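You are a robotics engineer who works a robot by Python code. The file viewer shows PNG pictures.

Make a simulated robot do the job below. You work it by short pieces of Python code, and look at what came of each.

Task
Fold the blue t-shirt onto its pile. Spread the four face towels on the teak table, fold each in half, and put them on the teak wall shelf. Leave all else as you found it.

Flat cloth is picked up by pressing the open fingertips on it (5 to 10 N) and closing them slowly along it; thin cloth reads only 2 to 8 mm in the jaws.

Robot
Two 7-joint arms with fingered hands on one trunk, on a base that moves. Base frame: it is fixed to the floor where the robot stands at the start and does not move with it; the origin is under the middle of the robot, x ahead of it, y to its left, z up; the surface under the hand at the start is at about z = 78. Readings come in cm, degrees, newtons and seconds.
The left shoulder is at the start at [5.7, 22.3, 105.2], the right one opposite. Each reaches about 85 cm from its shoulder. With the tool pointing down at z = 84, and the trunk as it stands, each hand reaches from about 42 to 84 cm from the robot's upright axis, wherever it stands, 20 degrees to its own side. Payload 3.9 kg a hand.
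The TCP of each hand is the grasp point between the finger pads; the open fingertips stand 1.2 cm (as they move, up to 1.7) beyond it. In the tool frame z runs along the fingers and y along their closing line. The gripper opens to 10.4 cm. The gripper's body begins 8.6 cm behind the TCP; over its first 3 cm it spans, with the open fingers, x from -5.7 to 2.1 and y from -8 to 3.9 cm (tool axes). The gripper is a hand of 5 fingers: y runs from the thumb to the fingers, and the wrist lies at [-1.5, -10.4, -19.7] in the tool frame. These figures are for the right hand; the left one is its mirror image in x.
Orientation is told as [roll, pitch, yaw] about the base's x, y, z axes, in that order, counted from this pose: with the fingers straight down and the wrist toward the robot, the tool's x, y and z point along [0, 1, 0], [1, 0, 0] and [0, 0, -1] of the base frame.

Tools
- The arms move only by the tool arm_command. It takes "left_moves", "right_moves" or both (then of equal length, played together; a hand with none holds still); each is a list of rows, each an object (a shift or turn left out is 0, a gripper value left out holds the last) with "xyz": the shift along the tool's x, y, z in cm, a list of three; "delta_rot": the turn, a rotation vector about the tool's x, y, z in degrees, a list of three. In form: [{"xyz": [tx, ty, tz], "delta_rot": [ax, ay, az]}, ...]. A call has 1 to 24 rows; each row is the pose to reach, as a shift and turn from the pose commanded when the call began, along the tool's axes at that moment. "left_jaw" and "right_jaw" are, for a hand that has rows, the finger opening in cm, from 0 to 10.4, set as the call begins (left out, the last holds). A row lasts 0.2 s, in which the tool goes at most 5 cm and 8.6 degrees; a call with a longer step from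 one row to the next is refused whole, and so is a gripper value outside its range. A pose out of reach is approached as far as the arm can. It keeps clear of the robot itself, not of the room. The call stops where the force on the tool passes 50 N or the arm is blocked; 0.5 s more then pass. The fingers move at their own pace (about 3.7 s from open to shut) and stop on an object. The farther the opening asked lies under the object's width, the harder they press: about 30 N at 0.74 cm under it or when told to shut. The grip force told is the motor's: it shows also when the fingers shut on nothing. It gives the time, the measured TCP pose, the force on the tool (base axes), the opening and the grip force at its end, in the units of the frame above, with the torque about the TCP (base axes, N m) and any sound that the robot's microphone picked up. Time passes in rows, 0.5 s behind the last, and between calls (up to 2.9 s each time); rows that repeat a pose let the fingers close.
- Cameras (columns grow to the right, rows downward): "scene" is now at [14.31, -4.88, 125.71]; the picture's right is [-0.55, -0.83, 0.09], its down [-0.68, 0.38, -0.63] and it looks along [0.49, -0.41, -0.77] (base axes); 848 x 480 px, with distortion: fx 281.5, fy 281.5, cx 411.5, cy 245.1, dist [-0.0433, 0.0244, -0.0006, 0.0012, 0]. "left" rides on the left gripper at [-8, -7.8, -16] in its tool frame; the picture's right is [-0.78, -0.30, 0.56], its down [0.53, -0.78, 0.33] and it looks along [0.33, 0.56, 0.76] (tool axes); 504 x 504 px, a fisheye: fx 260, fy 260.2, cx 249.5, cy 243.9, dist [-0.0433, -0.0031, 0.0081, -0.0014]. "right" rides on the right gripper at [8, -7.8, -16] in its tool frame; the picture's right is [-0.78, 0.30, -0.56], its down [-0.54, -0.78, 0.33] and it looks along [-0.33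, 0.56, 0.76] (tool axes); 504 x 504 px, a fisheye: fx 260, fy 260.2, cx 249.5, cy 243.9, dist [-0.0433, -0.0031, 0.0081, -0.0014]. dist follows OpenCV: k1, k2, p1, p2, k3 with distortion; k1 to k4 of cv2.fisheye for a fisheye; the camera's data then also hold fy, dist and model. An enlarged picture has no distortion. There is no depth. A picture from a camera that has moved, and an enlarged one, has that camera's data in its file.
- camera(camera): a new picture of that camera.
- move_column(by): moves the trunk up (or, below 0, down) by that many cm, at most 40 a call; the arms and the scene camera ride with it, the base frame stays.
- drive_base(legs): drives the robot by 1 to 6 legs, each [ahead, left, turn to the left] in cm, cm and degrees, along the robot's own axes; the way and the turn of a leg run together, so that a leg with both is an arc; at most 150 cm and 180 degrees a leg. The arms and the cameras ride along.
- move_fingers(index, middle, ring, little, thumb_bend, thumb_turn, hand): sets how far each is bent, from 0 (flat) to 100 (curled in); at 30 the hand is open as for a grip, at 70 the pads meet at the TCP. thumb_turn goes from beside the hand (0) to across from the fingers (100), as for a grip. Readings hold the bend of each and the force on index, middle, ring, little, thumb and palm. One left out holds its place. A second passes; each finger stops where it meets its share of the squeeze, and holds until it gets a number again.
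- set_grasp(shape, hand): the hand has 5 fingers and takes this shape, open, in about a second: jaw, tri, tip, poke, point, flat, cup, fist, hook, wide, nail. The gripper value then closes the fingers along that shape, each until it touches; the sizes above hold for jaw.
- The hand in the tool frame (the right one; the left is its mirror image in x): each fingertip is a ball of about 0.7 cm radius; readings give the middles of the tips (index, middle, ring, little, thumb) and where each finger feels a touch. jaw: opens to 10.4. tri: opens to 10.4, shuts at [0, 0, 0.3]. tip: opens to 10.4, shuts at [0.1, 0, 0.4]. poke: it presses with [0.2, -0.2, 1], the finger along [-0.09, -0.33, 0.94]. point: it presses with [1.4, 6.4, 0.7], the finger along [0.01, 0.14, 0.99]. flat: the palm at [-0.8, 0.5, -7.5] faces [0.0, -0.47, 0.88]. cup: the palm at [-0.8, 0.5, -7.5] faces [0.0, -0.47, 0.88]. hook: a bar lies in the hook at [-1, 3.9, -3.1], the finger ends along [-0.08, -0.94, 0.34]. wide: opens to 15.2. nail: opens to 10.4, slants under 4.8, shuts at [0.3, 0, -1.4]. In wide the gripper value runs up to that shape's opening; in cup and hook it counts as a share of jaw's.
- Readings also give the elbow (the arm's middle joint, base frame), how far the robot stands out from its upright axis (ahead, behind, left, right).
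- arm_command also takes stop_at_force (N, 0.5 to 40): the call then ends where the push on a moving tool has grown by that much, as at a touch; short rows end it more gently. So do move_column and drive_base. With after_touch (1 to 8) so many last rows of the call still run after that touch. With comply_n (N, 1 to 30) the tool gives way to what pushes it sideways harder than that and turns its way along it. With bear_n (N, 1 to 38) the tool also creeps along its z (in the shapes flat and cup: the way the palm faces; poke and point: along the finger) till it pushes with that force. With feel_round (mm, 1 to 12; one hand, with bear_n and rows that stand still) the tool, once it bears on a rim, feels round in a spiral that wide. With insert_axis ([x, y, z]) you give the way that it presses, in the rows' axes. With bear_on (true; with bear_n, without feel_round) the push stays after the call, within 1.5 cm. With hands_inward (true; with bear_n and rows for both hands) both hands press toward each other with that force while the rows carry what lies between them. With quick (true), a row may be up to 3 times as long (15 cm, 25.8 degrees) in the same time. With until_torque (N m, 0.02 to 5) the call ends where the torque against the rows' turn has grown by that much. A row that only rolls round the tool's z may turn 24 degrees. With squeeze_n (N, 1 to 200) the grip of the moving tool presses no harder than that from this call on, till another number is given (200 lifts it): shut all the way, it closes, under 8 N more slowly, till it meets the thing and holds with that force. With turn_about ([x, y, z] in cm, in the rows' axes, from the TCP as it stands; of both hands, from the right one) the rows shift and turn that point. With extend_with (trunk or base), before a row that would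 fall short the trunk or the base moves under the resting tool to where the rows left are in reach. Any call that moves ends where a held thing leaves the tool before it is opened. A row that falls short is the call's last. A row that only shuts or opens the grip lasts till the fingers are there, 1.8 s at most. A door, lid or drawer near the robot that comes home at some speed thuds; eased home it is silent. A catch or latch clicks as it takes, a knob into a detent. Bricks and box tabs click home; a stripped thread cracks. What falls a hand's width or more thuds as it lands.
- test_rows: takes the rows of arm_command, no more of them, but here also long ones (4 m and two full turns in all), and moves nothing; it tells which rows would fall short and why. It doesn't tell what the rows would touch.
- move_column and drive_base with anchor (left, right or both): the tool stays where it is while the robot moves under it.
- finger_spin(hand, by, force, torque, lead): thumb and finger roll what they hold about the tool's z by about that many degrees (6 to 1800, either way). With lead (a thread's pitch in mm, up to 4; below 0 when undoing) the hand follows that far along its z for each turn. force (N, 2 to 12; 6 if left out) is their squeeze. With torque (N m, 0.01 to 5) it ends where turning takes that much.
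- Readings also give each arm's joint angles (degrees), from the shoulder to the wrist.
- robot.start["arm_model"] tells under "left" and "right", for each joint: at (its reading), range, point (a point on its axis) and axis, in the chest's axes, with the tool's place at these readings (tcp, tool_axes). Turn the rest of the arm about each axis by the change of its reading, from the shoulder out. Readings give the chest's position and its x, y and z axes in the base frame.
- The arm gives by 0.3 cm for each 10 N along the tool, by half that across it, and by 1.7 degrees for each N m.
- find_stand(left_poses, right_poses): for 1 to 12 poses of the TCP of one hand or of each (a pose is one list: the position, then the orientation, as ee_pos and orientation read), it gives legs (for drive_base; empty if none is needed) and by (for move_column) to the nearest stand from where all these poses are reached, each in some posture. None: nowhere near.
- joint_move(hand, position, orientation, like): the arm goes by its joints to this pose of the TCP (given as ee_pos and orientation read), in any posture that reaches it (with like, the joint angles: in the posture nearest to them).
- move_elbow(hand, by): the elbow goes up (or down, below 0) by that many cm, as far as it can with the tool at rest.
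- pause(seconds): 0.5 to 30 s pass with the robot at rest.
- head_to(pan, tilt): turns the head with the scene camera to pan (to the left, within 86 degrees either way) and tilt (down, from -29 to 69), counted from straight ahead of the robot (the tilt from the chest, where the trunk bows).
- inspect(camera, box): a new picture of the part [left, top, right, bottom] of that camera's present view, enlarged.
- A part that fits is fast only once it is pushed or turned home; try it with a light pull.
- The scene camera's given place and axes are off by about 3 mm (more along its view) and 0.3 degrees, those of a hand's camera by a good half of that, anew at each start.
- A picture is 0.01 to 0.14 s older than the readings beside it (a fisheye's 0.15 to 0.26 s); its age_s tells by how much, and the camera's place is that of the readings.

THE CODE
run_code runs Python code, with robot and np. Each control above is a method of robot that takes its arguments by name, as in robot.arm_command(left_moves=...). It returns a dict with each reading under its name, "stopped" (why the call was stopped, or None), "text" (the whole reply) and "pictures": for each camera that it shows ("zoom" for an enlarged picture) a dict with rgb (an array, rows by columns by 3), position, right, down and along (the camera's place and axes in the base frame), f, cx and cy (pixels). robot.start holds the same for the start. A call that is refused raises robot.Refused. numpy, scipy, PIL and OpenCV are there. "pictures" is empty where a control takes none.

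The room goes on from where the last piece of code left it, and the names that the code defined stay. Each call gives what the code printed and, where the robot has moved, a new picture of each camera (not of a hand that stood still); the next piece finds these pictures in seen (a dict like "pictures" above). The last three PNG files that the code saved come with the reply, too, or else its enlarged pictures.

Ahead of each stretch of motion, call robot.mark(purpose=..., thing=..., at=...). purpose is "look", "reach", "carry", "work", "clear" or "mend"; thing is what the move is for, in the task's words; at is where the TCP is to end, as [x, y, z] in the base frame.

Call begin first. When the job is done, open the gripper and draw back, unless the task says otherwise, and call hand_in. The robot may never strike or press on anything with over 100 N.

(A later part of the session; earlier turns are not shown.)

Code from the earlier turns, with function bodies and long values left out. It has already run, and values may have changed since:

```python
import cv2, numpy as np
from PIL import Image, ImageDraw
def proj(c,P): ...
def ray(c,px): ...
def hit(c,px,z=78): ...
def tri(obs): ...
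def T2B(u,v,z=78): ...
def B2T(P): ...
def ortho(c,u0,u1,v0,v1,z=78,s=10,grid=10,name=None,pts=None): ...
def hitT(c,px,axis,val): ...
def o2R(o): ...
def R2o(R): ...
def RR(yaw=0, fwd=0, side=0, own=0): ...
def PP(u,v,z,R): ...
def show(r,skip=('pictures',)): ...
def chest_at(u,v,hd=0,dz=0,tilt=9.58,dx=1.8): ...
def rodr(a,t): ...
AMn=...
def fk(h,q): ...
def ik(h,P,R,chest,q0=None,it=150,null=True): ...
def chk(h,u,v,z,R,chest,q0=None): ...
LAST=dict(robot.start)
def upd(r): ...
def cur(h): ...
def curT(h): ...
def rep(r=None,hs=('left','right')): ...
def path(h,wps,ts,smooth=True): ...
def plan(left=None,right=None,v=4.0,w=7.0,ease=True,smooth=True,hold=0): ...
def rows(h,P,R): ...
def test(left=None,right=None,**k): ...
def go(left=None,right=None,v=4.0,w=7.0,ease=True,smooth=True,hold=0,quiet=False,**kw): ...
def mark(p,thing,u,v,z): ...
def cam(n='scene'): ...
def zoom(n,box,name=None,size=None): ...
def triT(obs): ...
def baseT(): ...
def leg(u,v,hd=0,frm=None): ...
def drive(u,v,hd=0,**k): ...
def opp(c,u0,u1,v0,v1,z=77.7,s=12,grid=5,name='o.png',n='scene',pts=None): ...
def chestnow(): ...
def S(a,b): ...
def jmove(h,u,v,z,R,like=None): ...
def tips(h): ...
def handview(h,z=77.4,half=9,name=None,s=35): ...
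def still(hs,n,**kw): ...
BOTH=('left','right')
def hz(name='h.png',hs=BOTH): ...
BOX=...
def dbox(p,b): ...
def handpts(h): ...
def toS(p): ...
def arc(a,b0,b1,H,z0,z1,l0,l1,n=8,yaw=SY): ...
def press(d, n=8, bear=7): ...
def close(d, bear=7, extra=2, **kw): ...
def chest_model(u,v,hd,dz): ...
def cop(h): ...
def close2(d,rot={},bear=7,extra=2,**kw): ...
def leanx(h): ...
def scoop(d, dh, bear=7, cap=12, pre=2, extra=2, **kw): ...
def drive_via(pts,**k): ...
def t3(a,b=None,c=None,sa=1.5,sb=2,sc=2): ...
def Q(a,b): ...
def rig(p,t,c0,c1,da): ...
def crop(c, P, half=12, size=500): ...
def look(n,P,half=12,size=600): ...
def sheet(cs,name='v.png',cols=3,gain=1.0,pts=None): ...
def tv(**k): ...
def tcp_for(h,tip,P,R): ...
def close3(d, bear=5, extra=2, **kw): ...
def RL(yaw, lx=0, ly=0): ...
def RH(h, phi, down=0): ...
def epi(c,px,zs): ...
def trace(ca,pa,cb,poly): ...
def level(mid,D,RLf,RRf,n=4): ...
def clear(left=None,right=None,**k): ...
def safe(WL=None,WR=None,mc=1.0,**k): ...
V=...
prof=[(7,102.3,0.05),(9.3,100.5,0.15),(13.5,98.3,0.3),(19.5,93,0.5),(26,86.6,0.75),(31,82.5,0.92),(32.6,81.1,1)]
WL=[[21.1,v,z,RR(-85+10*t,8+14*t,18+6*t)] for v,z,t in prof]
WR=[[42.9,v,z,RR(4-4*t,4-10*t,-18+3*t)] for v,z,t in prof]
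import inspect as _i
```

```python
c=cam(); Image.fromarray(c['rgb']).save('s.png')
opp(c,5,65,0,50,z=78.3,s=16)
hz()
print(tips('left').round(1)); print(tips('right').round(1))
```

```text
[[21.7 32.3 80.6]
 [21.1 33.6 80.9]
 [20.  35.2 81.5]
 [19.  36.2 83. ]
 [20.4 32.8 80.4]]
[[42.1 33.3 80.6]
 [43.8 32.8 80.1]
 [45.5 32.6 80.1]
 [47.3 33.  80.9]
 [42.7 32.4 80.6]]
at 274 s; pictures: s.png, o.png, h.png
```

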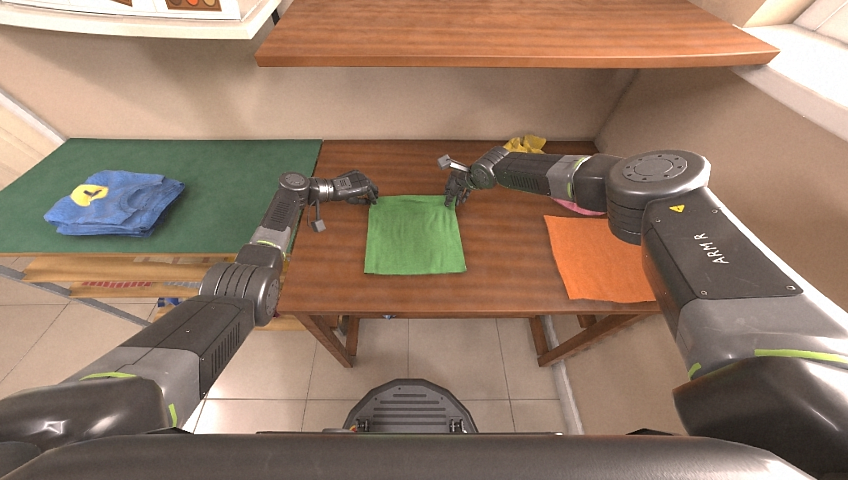

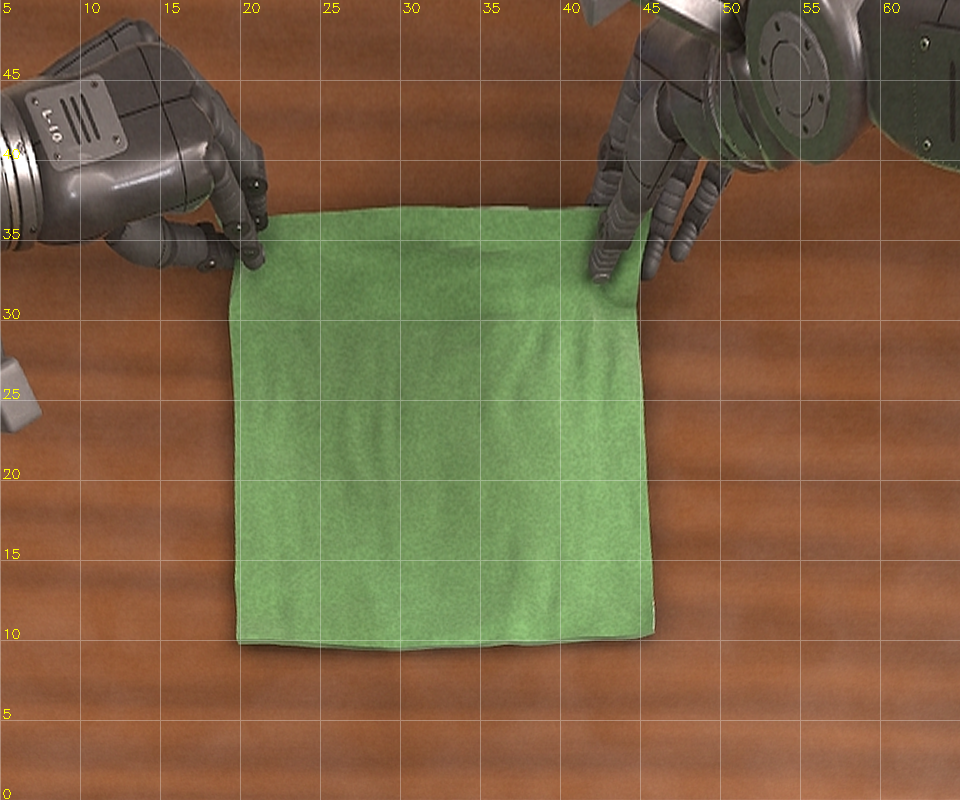

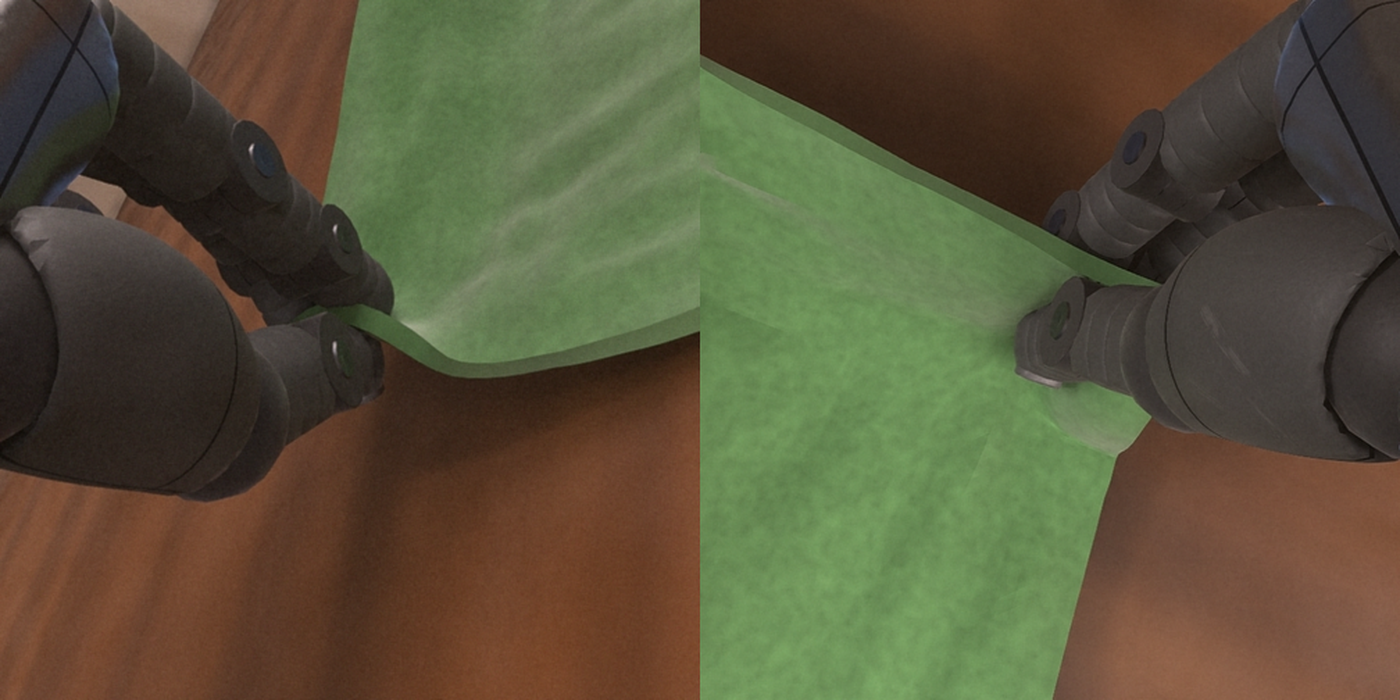

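```python
print({k:v for k,v in LAST.items() if 'trunk' in k or 'stands' in k or 'head' in k})
print(BOX)
Rl,Rr=cur('left')[1],cur('right')[1]
for dz in (15.4,5,0):
    ch=chest_model(32,-18.5,0,dz); print('dz',dz)
    for dv in (22,24.5):
        chk('left',20.9,32.75+dv,81,Rl,ch,LAST['left_joint angles']); chk('right',42.8,32.65+dv,81,Rr,ch,LAST['right_joint angles'])
print(robot.find_stand(left_poses=[list(T2B(20.9,57.2,81))+list(R2o(Rl))],right_poses=[list(T2B(42.8,57.2,81))+list(R2o(Rr))]))
```

```text
{'trunk travel left (down, up)': [-33.0, 6.2], 'robot x, y, heading': [3.56, -9.39, -22.8], 'stands out': [69.0, 35.0, 34.0, 39.0], 'head pan, tilt': [0.0, 55.0]}
{'teak': ([4, 29.5, 116.6], [97, 67, 119.6]), 'white': ([-100, 40, 115.8], [0.5, 67, 150]), 'upper': ([-100, 36, 153], [100, 67, 160]), 'wall': ([-200, 66.5, 0], [200, 90, 300]), 'rwall': ([101, -200, 0], [130, 90, 300]), 'sill': ([97.5, -80, 111], [110, 46, 116]), 'table': ([-1, 0, 72], [100, 66, 78]), 'rack': ([-95, 16.5, 72], [-1, 66, 78]), 'b1h': ([6, 38, 115], [10, 67, 117]), 'b1v': ([6, 64, 105], [10, 67, 117]), 'b2h': ([88, 38, 115], [92, 67, 117]), 'b2v': ([88, 64, 105], [92, 67, 117]), 'b3h': ([-6, 38, 115], [-2, 67, 117]), 'b3v': ([-6, 64, 105], [-2, 67, 117])}
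dz 15.4
left (20.9, 54.75, 81) err 5.1 5.5 q [  58.    3.   -3.   18.   75.  -55. -110.] elb [  8.  11. 105.] wr [ 7. 40. 95.] marg 16
right (42.8, 54.65, 81) err 3.3 2.7 q [ 70.  -3. -60.   4.  71. -37.   3.] elb [ 51.  14. 111.] wr [ 49.  42. 100.] marg 2
left (20.9, 57.25, 81) err 5.7 11.0 q [  57.    3.   -2.   21.   73.  -50. -108.] elb [  8.  11. 104.] wr [ 7. 40. 96.] marg 19
right (42.8, 57.15, 81) err 5.6 4.1 q [ 70.  -3. -68.   4.  79. -35.   4.] elb [ 51.  14. 110.] wr [49. 42. 99.] marg 2
dz 5
left (20.9, 54.75, 81) err 0.0 0.0 q [  73.    5.   -1.   16.   71.  -66. -102.] elb [ 7. 17. 99.] wr [ 4. 46. 93.] marg 14
right (42.8, 54.65, 81) err 0.0 0.0 q [ 77.   9. -52.  35.  54. -58.  22.] elb [ 58.  17. 101.] wr [ 50.  46. 101.] marg 32
left (20.9, 57.25, 81) err 1.7 2.5 q [  73.    4.    4.   18.   65.  -64. -101.] elb [ 7. 17. 99.] wr [ 5. 46. 94.] marg 16
right (42.8, 57.15, 81) err 0.4 1.0 q [ 85.  -2. -38.   7.  49. -51.   6.] elb [ 52.  18. 105.] wr [ 50.  48. 101.] marg 5
dz 0
left (20.9, 54.75, 81) err 0.0 0.0 q [ 69.  13. -21.  42.  85. -65. -82.] elb [ 3. 16. 91.] wr [ 4. 46. 93.] marg 36
right (42.8, 54.65, 81) err 0.0 0.0 q [ 83.  15. -57.  48.  57. -65.  30.] elb [61. 19. 97.] wr [ 50.  46. 101.] marg 38
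left (20.9, 57.25, 81) err 0.0 0.0 q [ 79.   7.  -8.  20.  74. -67. -94.] elb [ 6. 19. 95.] wr [ 4. 49. 93.] marg 18
right (42.8, 57.15, 81) err 0.0 0.0 q [ 86.   7. -51.  31.  56. -62.  20.] elb [57. 20. 99.] wr [ 50.  49. 101.] marg 29
{'stopped': None, 'text': 'legs: [[22.5, 0.0, 0.0]]\nby: -20.0', 'legs': [[22.5, 0.0, 0.0]], 'by': -20.0, 'pictures': {}}
at 274 s; pictures: scene
```

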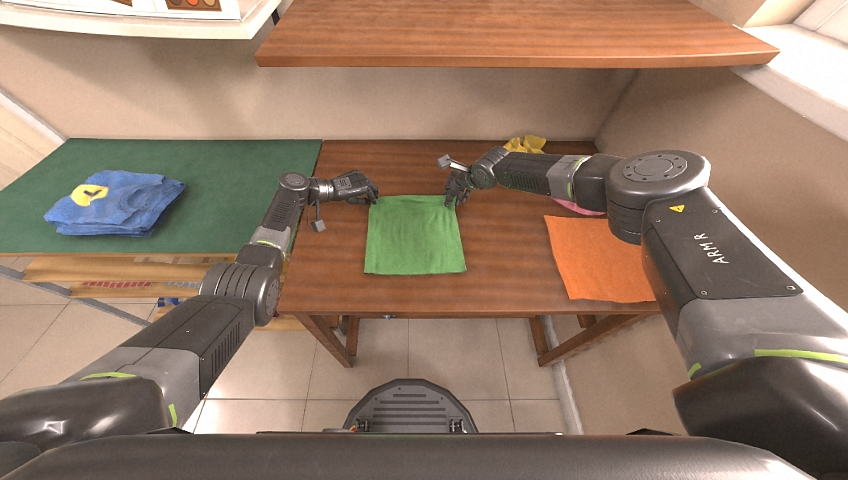

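```python
mark('carry','green face towel',42.8,57,81)
r=upd(robot.move_column(by=-16,anchor='both')); rep(r)
print(LAST['stands out'],LAST['trunk travel left (down, up)'])
c=cam(); Image.fromarray(c['rgb']).save('s.png'); hz()
```

```text
STOPPED: the arm was blocked (left forearm on something outside, ahead, 0.78 m up); the commanded pose is now the measured one
  | the left forearm leant on something, up to 24 N
  | stops so far: 1
  | stopped: the arm was blocked (left forearm on something outside, ahead, 0.78 m up); the commanded pose is now the measured one
left T [20.85 32.7  81.33] ori [ 15. -28. -74.] F [-0.7, -0.7, 0.0] w 0.0 gf 30.1 ff [0.0, 0.0, 0.1, 0.0, 0.0, 0.0] elb [ 1. -4. 82.] q [ 50.  16. -11.  79.  73. -71. -64.]
right T [42.79 32.62 81.2 ] ori [16.  6.  2.] F [0.6, 1.8, 0.1] w 0.0 gf 29.6 ff [0.0, 0.0, 0.0, 0.0, 0.1, 0.1] elb [ 69.   3. 111.] q [ 112.   30. -118.   82.   85.  -40.   63.]
base [ 32.  -31.4] 0.2 chest [ 31.9 -29.3 105.7] t 276.6
[69.0, 42.0, 37.0, 45.0] [-17.4, 21.7]
at 277 s; pictures: scene, s.png, h.png
```

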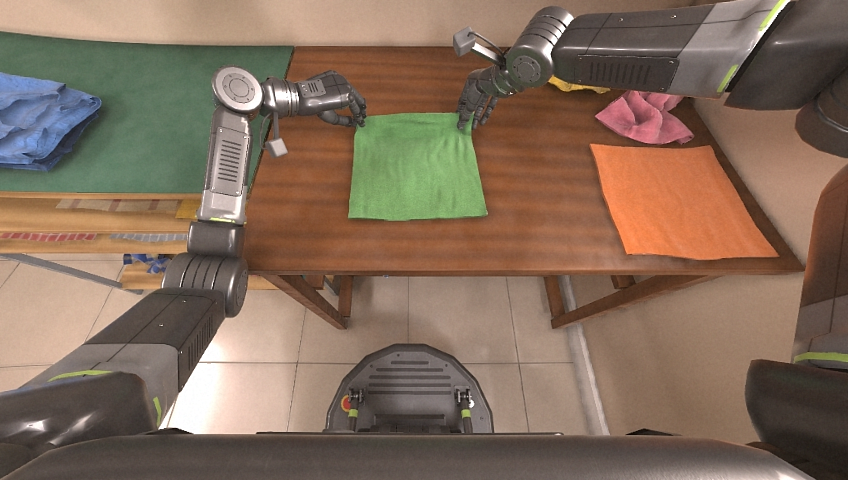

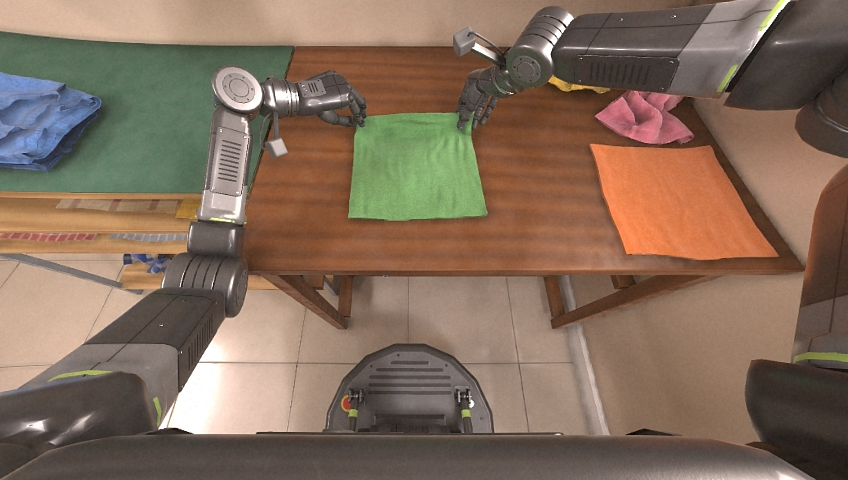

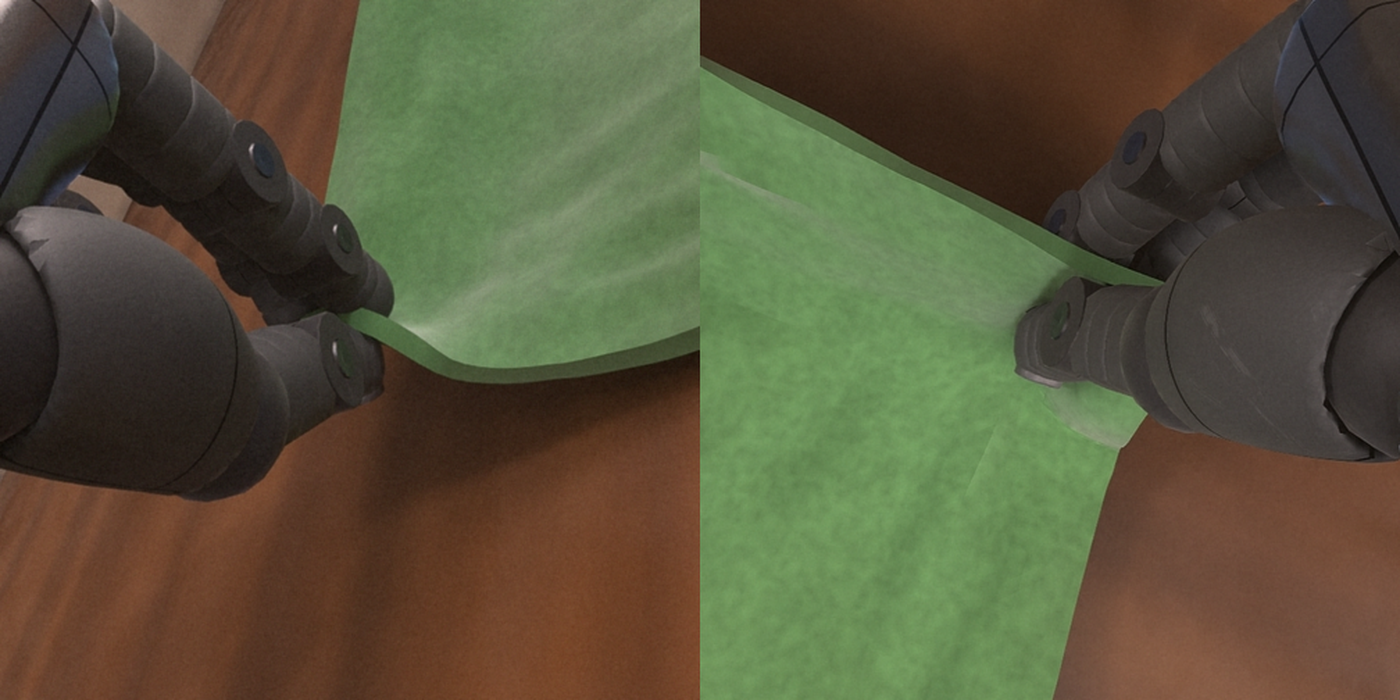

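```python
def armsim(left=None,right=None,chest=None,verbose=False,**k):
    out=plan(left,right,**k); ch=chest or chestnow(); m=99
    for h,(P,R) in out.items():
        q=np.array(LAST[h+'_joint angles'],float); worst={}; 
        for i,(Pi,Ri) in enumerate(zip(P,R)):
            s=ik(h,Pi,Ri,ch,q,it=12,null=False); q=s['q']
            for t in (0,.25,.5,.75):
                p=s['elbow']*(1-t)+s['wrist']*t
                for bn,b in BOX.items():
                    d=float(dbox(p,b)-(6.5 if t==0 else 5))
                    if d<worst.get(bn,(99,))[0]: worst[bn]=(round(d,1),i,t)
            if verbose: print(h,i,s['elbow'].round(1),s['q'].round(0),'%.1f'%s['err'])
        print(h,'arm',{a:b for a,b in worst.items() if b[0]<6},'end elb',s['elbow'].round(0),'q',q.round(0),'marg %.0f'%s['marg']); m=min(m,min(b[0] for b in worst.values()))
    return m
print(AMn['left']['lo'],AMn['left']['hi'])
Rl,Rr=cur('left')[1],cur('right')[1]
WL=[[20.9,44.7,81.3,Rl]];WR=[[42.8,44.6,81.2,Rr]]
armsim(WL,WR,v=2,verbose=True); safe(WL,WR,v=2)
```

```text
[ -66.  -23. -147.    2. -164. -115. -172.] [170. 147. 147. 144. 164. 115. 172.]
left 0 [ 1.1 -2.9 82.6] [ 51.  15. -11.  76.  73. -71. -65.] 0.0
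left 1 [ 1.6 -1.8 83.6] [ 54.  15. -12.  71.  73. -70. -68.] 0.0
left 2 [ 2.4 -0.1 85.3] [ 58.  13. -12.  63.  74. -70. -72.] 0.0
left 3 [ 3.4  1.7 87.6] [ 64.  11. -12.  53.  74. -69. -77.] 0.0
left 4 [ 4.4  3.5 90.3] [ 69.  10. -12.  41.  75. -68. -83.] 0.0
left 5 [ 5.3  4.9 93.1] [ 75.   8. -11.  30.  76. -67. -89.] 0.0
left 6 [ 6.2  6.1 96.6] [ 81.   6. -10.  16.  77. -66. -96.] 0.0
left arm {'table': (-1.0, 0, 0)} end elb [ 6.  6. 97.] q [ 81.   6. -10.  16.  77. -66. -96.] marg 14
right 0 [ 68.5   3.5 110.2] [ 111.   29. -118.   79.   87.  -40.   60.] 0.0
right 1 [ 67.6   4.1 109.6] [ 110.   28. -116.   74.   90.  -40.   55.] 0.0
right 2 [ 66.1   4.8 108.6] [ 108.   25. -114.   67.   94.  -41.   49.] 0.0
right 3 [ 64.1   5.7 107.4] [ 105.   21. -112.   57.   98.  -43.   41.] 0.0
right 4 [ 61.8   6.4 106.1] [ 103.   17. -109.   47.  102.  -45.   33.] 0.0
right 5 [ 59.5   6.9 105.1] [ 101.   13. -107.   37.  105.  -47.   27.] 0.0
right 6 [ 57.4   7.2 104.3] [  99.    9. -105.   29.  107.  -49.   21.] 0.0
right arm {} end elb [ 57.   7. 104.] q [  99.    9. -105.   29.  107.  -49.   21.] marg 27
left {}
right {}
N 7 ['every row is in reach']
at 277 s; pictures: scene
```

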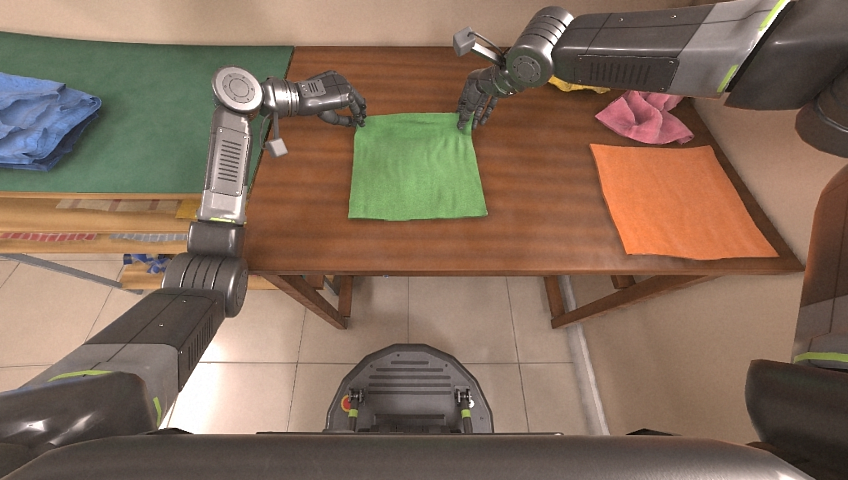

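```python
mark('mend','left elbow off the table',20.9,32.7,81.3)
r=upd(robot.move_elbow(hand='left',by=8)); rep(r,('left',))
WL=[[20.9,44.2,81.3,Rl]];WR=[[42.8,44.1,81.2,Rr]]
if armsim(WL,WR,v=2)>1 and safe(WL,WR,v=2):
    mark('carry','green face towel',42.8,57,81)
    go(WL,WR,v=2)
hz()
```

```text
| stops so far: 1
left T [20.94 32.64 81.28] ori [ 15. -28. -74.] F [-0.3, -0.4, -0.2] w 0.0 gf 29.9 ff [0.0, 0.0, 0.0, 0.1, 0.0, 0.0] elb [-9. -3. 90.] q [ 63.  37. -49.  79. 102. -45. -62.]
base [ 32.  -31.4] 0.2 chest [ 31.8 -29.2 105.6] t 278.0
left arm {} end elb [ 3.  6. 96.] q [ 81.  13. -45.  25. 110. -59. -92.] marg 23
right arm {} end elb [ 59.   7. 105.] q [ 100.   11. -106.   33.  106.  -48.   24.] marg 31
left {}
right {}
N 7 ['every row is in reach']
  | left joints allow a turn about the tool's z of: [0.0, -30.0]
  | right joints allow a turn about the tool's z of: [30.0, -20.0]
  | stops so far: 1
left T [20.85 44.37 81.19] ori [ 15. -28. -74.] F [-1.2, -1.1, 0.2] w 0.0 gf 29.6 ff [0.0, 0.0, 0.0, 0.1, 0.0, 0.0] elb [ 4.  5. 96.] q [ 81.  13. -43.  24. 109. -60. -92.]
right T [42.83 44.12 81.14] ori [15.  6.  2.] F [0.9, 2.3, 0.1] w 0.0 gf 30.0 ff [0.0, 0.0, 0.0, 0.1, 0.1, 0.0] elb [ 59.   7. 105.] q [ 100.   12. -106.   35.  104.  -48.   26.]
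base [ 32.  -31.4] 0.2 chest [ 31.9 -29.1 105.6] t 279.8
at 280 s; pictures: scene, right, left, h.png
```

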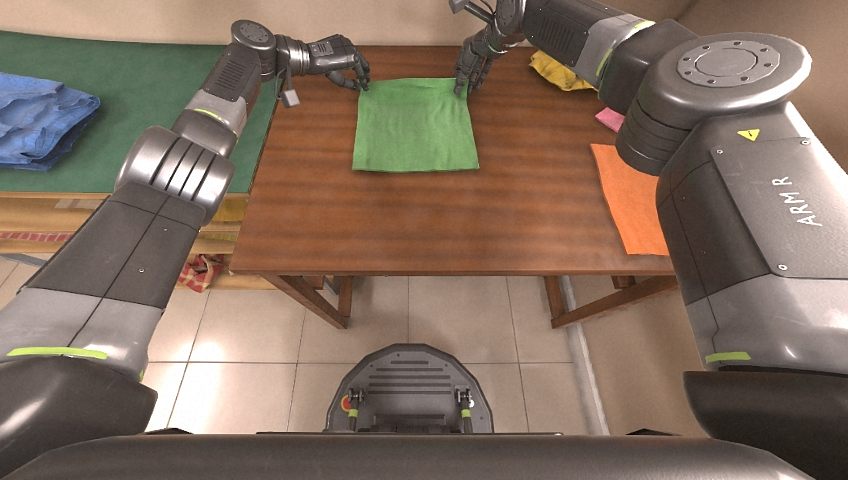

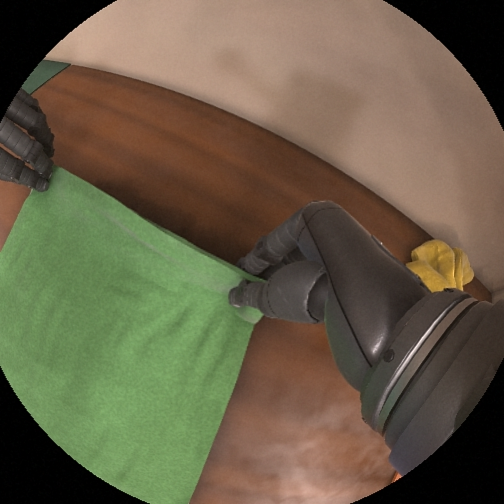

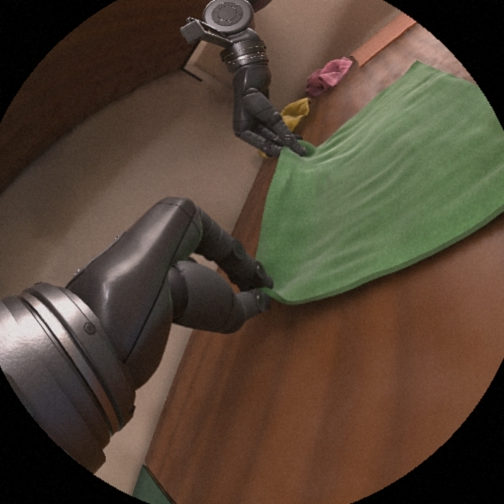

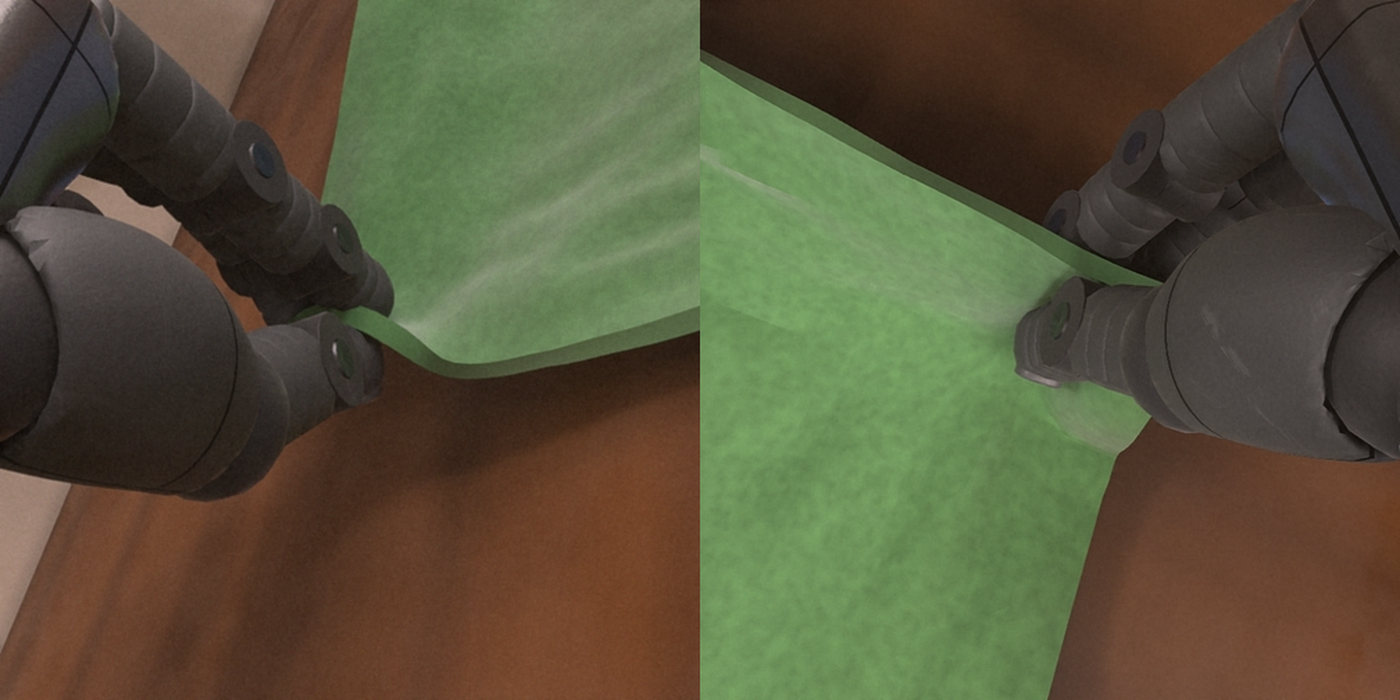

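```python
r=drive(32,-18.6,0.2)
c=cam(); opp(c,5,95,20,66,z=78.3,s=13); hz()
```

```text
| stops so far: 1
left T [20.96 57.2  81.26] ori [ 15. -28. -74.] F [-1.3, -1.4, -0.3] w 0.0 gf 30.3 ff [0.1, 0.1, 0.1, 0.1, 0.0, 0.1] elb [ 3. 18. 96.] q [ 80.  13. -43.  25. 108. -60. -92.]
right T [42.95 57.01 81.21] ori [15.  6.  1.] F [1.1, 1.9, 0.2] w 0.0 gf 29.6 ff [0.0, 0.1, 0.0, 0.0, 0.1, 0.0] elb [ 59.  20. 105.] q [ 100.   12. -106.   35.  104.  -48.   26.]
base [ 31.7 -18.7] -0.1 chest [ 31.9 -16.3 105.6] t 281.9
at 282 s; pictures: scene, right, left, o.png, h.png
```

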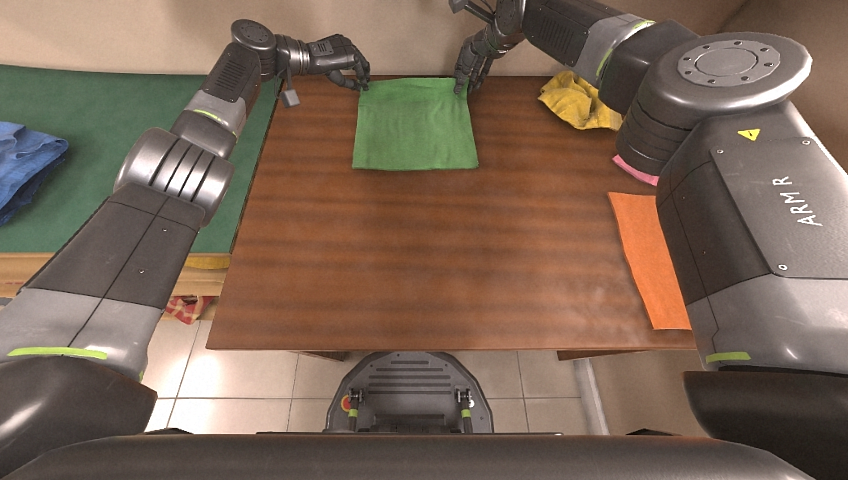

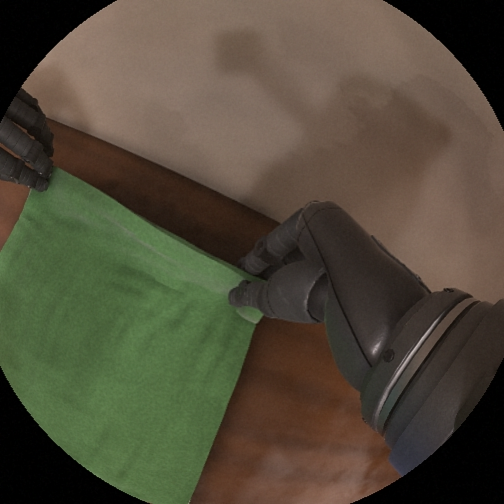

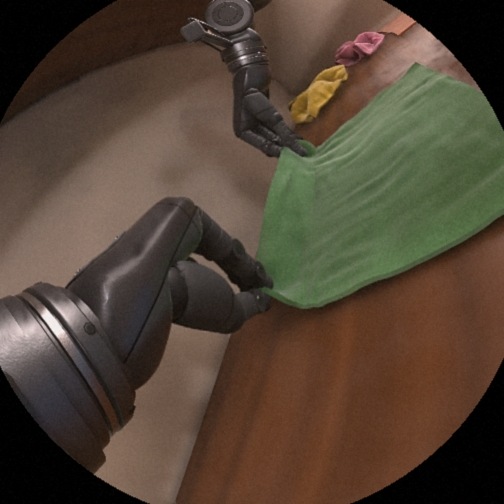

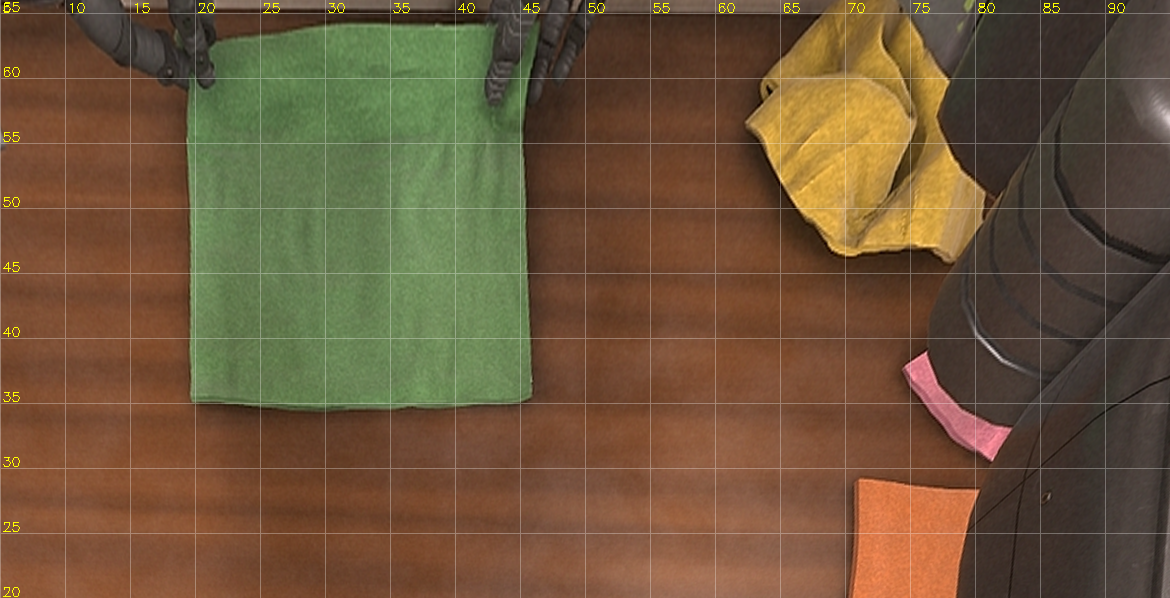

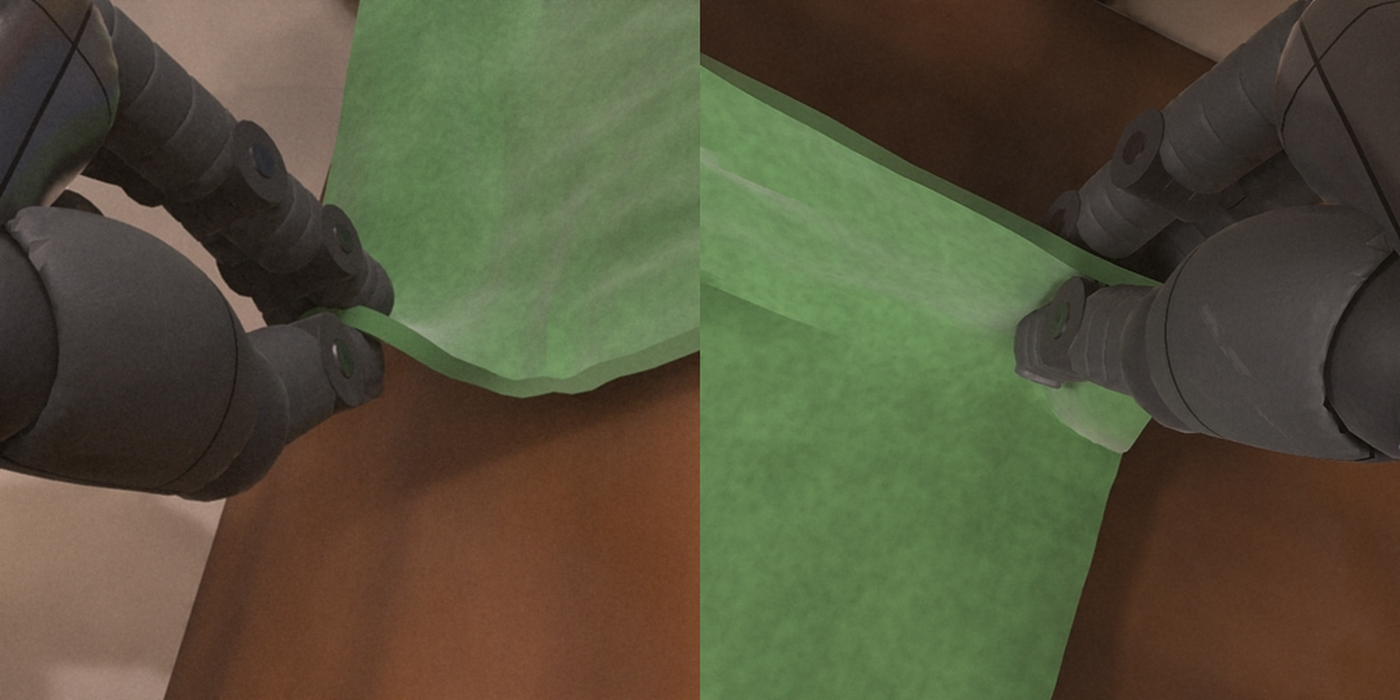

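```python
Rl,Rr=cur('left')[1],cur('right')[1]
WL=[[20.6,57.2,81.3,Rl],[16.5,57.4,81.3,Rl],[13.5,55.5,83.5,Rl],[12.5,50,87,RR(-60,22,24)]]
WR=[[43.2,57.3,81.2,Rr],[47.5,58.6,81.0,RR(0,0,-15)],[51,57.3,83.5,RR(0,6,-12)],[54,50,88,RR(0,12,0)]]
a=armsim(WL,WR,v=2); b=safe(WL,WR,v=2); print(a,b)
if a>1 and b:
    mark('clear','green face towel',54,50,88)
    still(BOTH,3,left_jaw=2.5,right_jaw=2.5)
    go(WL,WR,v=2)
c=cam(); opp(c,5,95,20,66,z=78.3,s=13)
```

```text
left arm {} end elb [-11.  10.  92.] q [ 68.  41. -44.  72. 103. -48. -53.] marg 61
right arm {'teak': (3.4, 9, 0.5)} end elb [ 73.  13. 114.] q [ 123.   38. -125.   88.   61.  -41.   70.] marg 22
left {}
right {'teak': (4.7, 'wrist'), 'wall': (2.2, 'knuckle')}
N 11 ['every row is in reach']
3.4 True
  | left joints allow a turn about the tool's z of: [0.0, -30.0]
  | right joints allow a turn about the tool's z of: [30.0, -20.0]
  | stops so far: 1
left T [20.94 57.19 81.23] ori [ 15. -28. -74.] F [0.3, 1.2, -0.2] w 2.58 gf 0.1 ff [0.0, 0.0, 0.0, 0.1, 0.1, 0.0] elb [ 3. 18. 96.] q [ 80.  14. -43.  25. 108. -60. -92.]
right T [43.01 56.92 81.21] ori [15.  6.  1.] F [0.0, 0.0, 0.0] w 2.46 gf 0.1 ff [0.1, 0.0, 0.1, 0.0, 0.0, 0.1] elb [ 59.  20. 105.] q [ 101.   12. -106.   35.  104.  -48.   26.]
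base [ 31.7 -18.7] -0.1 chest [ 31.9 -16.2 105.6] t 284.1
  | left joints allow a turn about the tool's z of: [60.0, -210.0]
  | right joints allow a turn about the tool's z of: [120.0, -20.0]
  | stops so far: 1
left T [12.48 49.75 87.12] ori [  6. -31. -57.] F [0.1, 1.2, -0.2] w 2.58 gf 0.1 ff [0.0, 0.0, 0.0, 0.0, 0.2, 0.0] elb [-9. 10. 91.] q [ 64.  37. -34.  72.  96. -53. -51.]
right T [54.03 50.03 87.94] ori [  0. -12.  -0.] F [-0.1, -0.2, 0.2] w 2.46 gf 0.1 ff [0.0, 0.0, 0.0, 0.0, 0.0, 0.1] elb [ 73.  12. 114.] q [ 121.   38. -124.   88.   60.  -42.   70.]
base [ 31.7 -18.7] -0.1 chest [ 31.9 -16.4 105.7] t 287.7
at 288 s; pictures: scene, right, left, o.png
```

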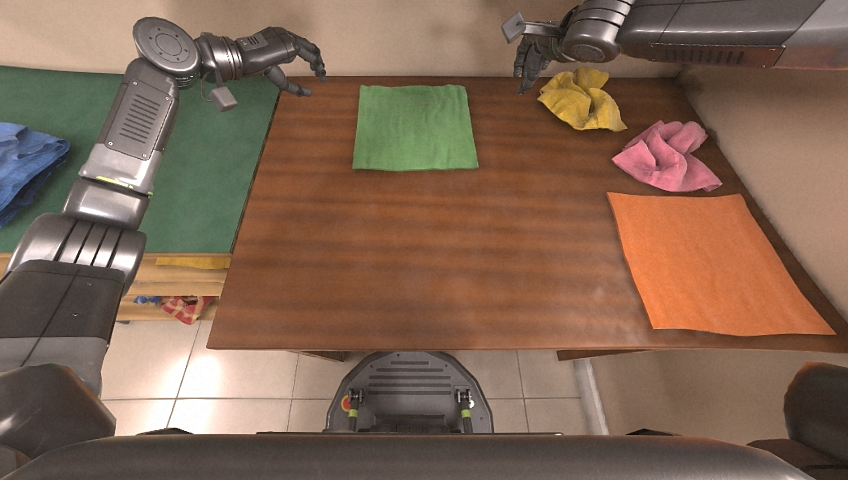

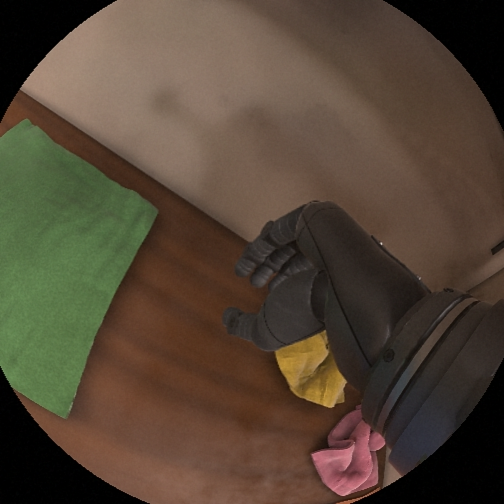

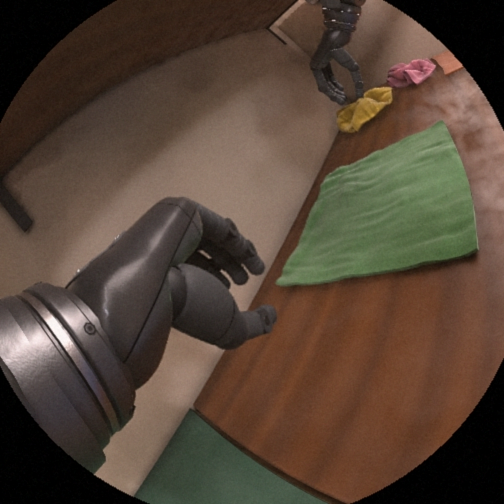

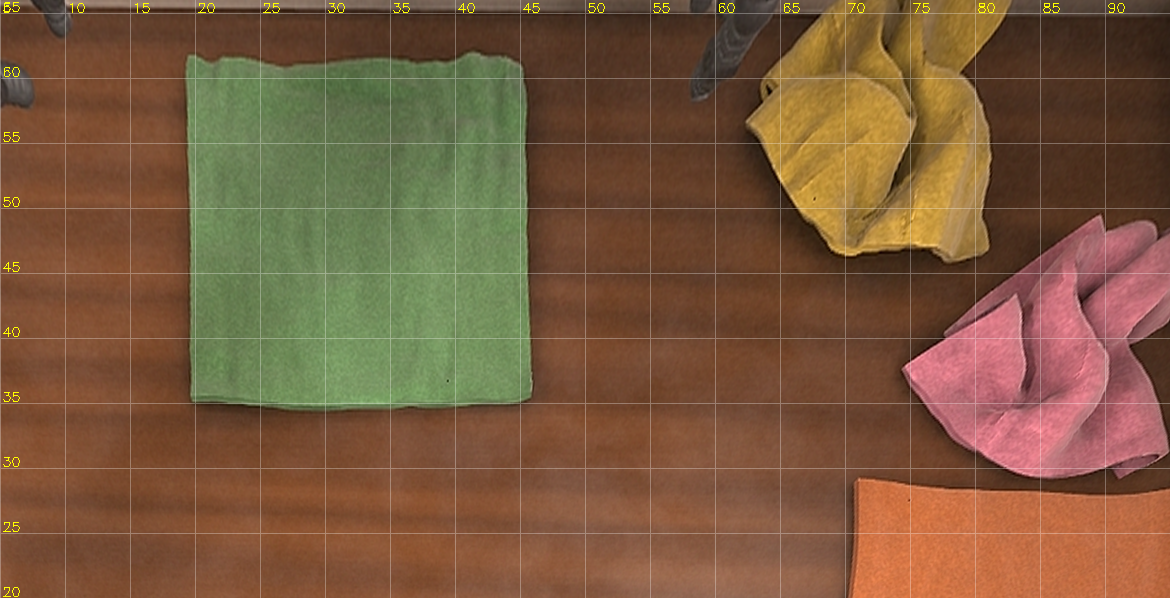

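```python
V=[look('scene',(71,54,80),13,700),look('left',(71,54,80),13,700),look('right',(71,54,80),13,700),look('scene',(85,39,80),13,700),look('left',(85,39,80),13,700),look('right',(85,39,80),13,700)]
sheet(V[:3],'v.png',gain=1.2); sheet(V[3:],'w.png',gain=1.2)
z1=zoom('scene',[525,55,645,145],'z.png',1.5)
```

```text
at 288 s; pictures: z.png
```

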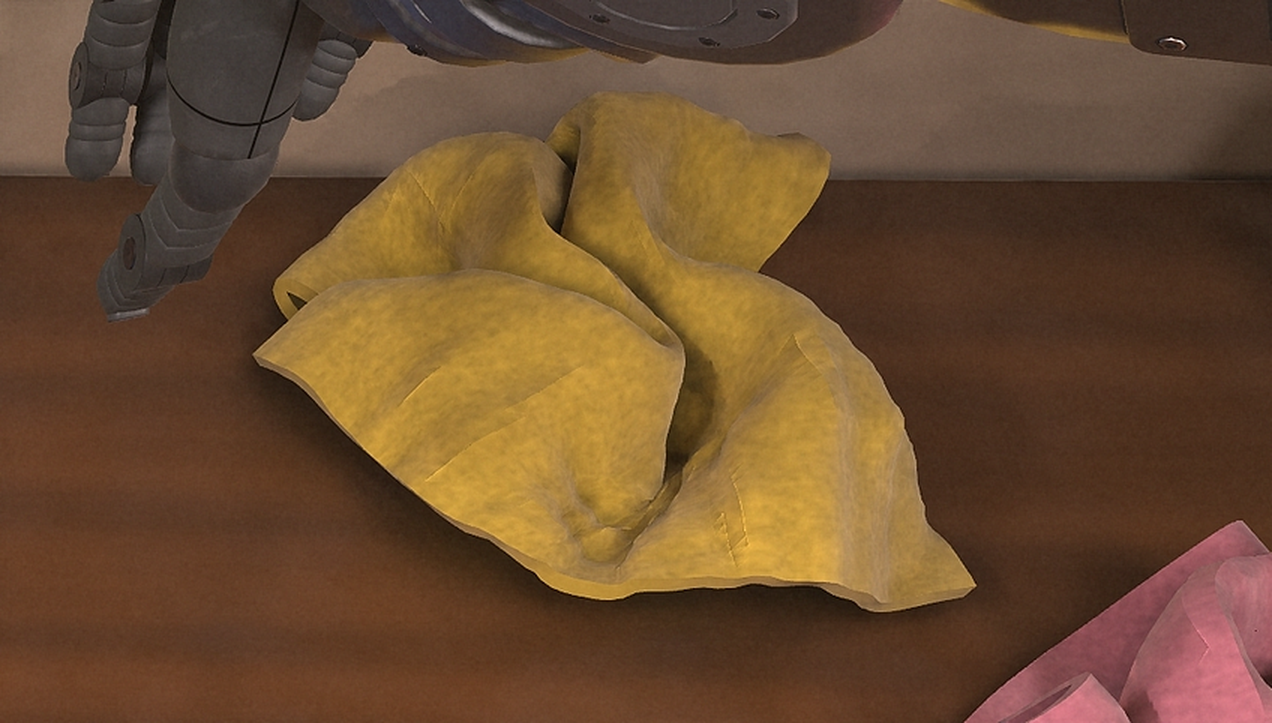

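View v.png

```text
The path v.png is not an absolute path, it should start with `/`. Maybe you meant /v.png?
```

```python
import os; print(os.getcwd())
sheet(V[:3],'v1.png',gain=1.2); sheet(V[3:],'w1.png',gain=1.2)
```

```text
/workdir/runs/start0
at 288 s; pictures: none, as the robot has not moved
```

```python
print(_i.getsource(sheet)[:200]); print(os.listdir('.'))
print(type(V),len(V),V[0]['rgb'].shape)
Image.fromarray(np.hstack([np.clip(c['rgb']*1.2,0,255).astype(np.uint8) for c in V[:3]])).save('a.png')
```

```text
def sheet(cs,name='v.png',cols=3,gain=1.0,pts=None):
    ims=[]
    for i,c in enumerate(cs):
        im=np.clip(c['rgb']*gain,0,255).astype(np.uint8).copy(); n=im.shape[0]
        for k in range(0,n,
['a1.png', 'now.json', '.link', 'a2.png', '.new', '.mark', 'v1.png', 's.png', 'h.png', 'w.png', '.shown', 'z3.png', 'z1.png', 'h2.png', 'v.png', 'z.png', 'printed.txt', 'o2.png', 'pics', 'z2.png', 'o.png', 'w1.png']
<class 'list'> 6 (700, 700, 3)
at 288 s; pictures: none, as the robot has not moved
```

```python
V=[look('scene',(71,54,80),13,600),look('left',(71,54,80),13,600),look('right',(71,54,80),13,600),look('scene',(85,39,80),13,600),look('left',(85,39,80),13,600),look('right',(85,39,80),13,600)]
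sheet(V,'v.png',gain=1.2)
```

```text
at 288 s; pictures: v.png
```

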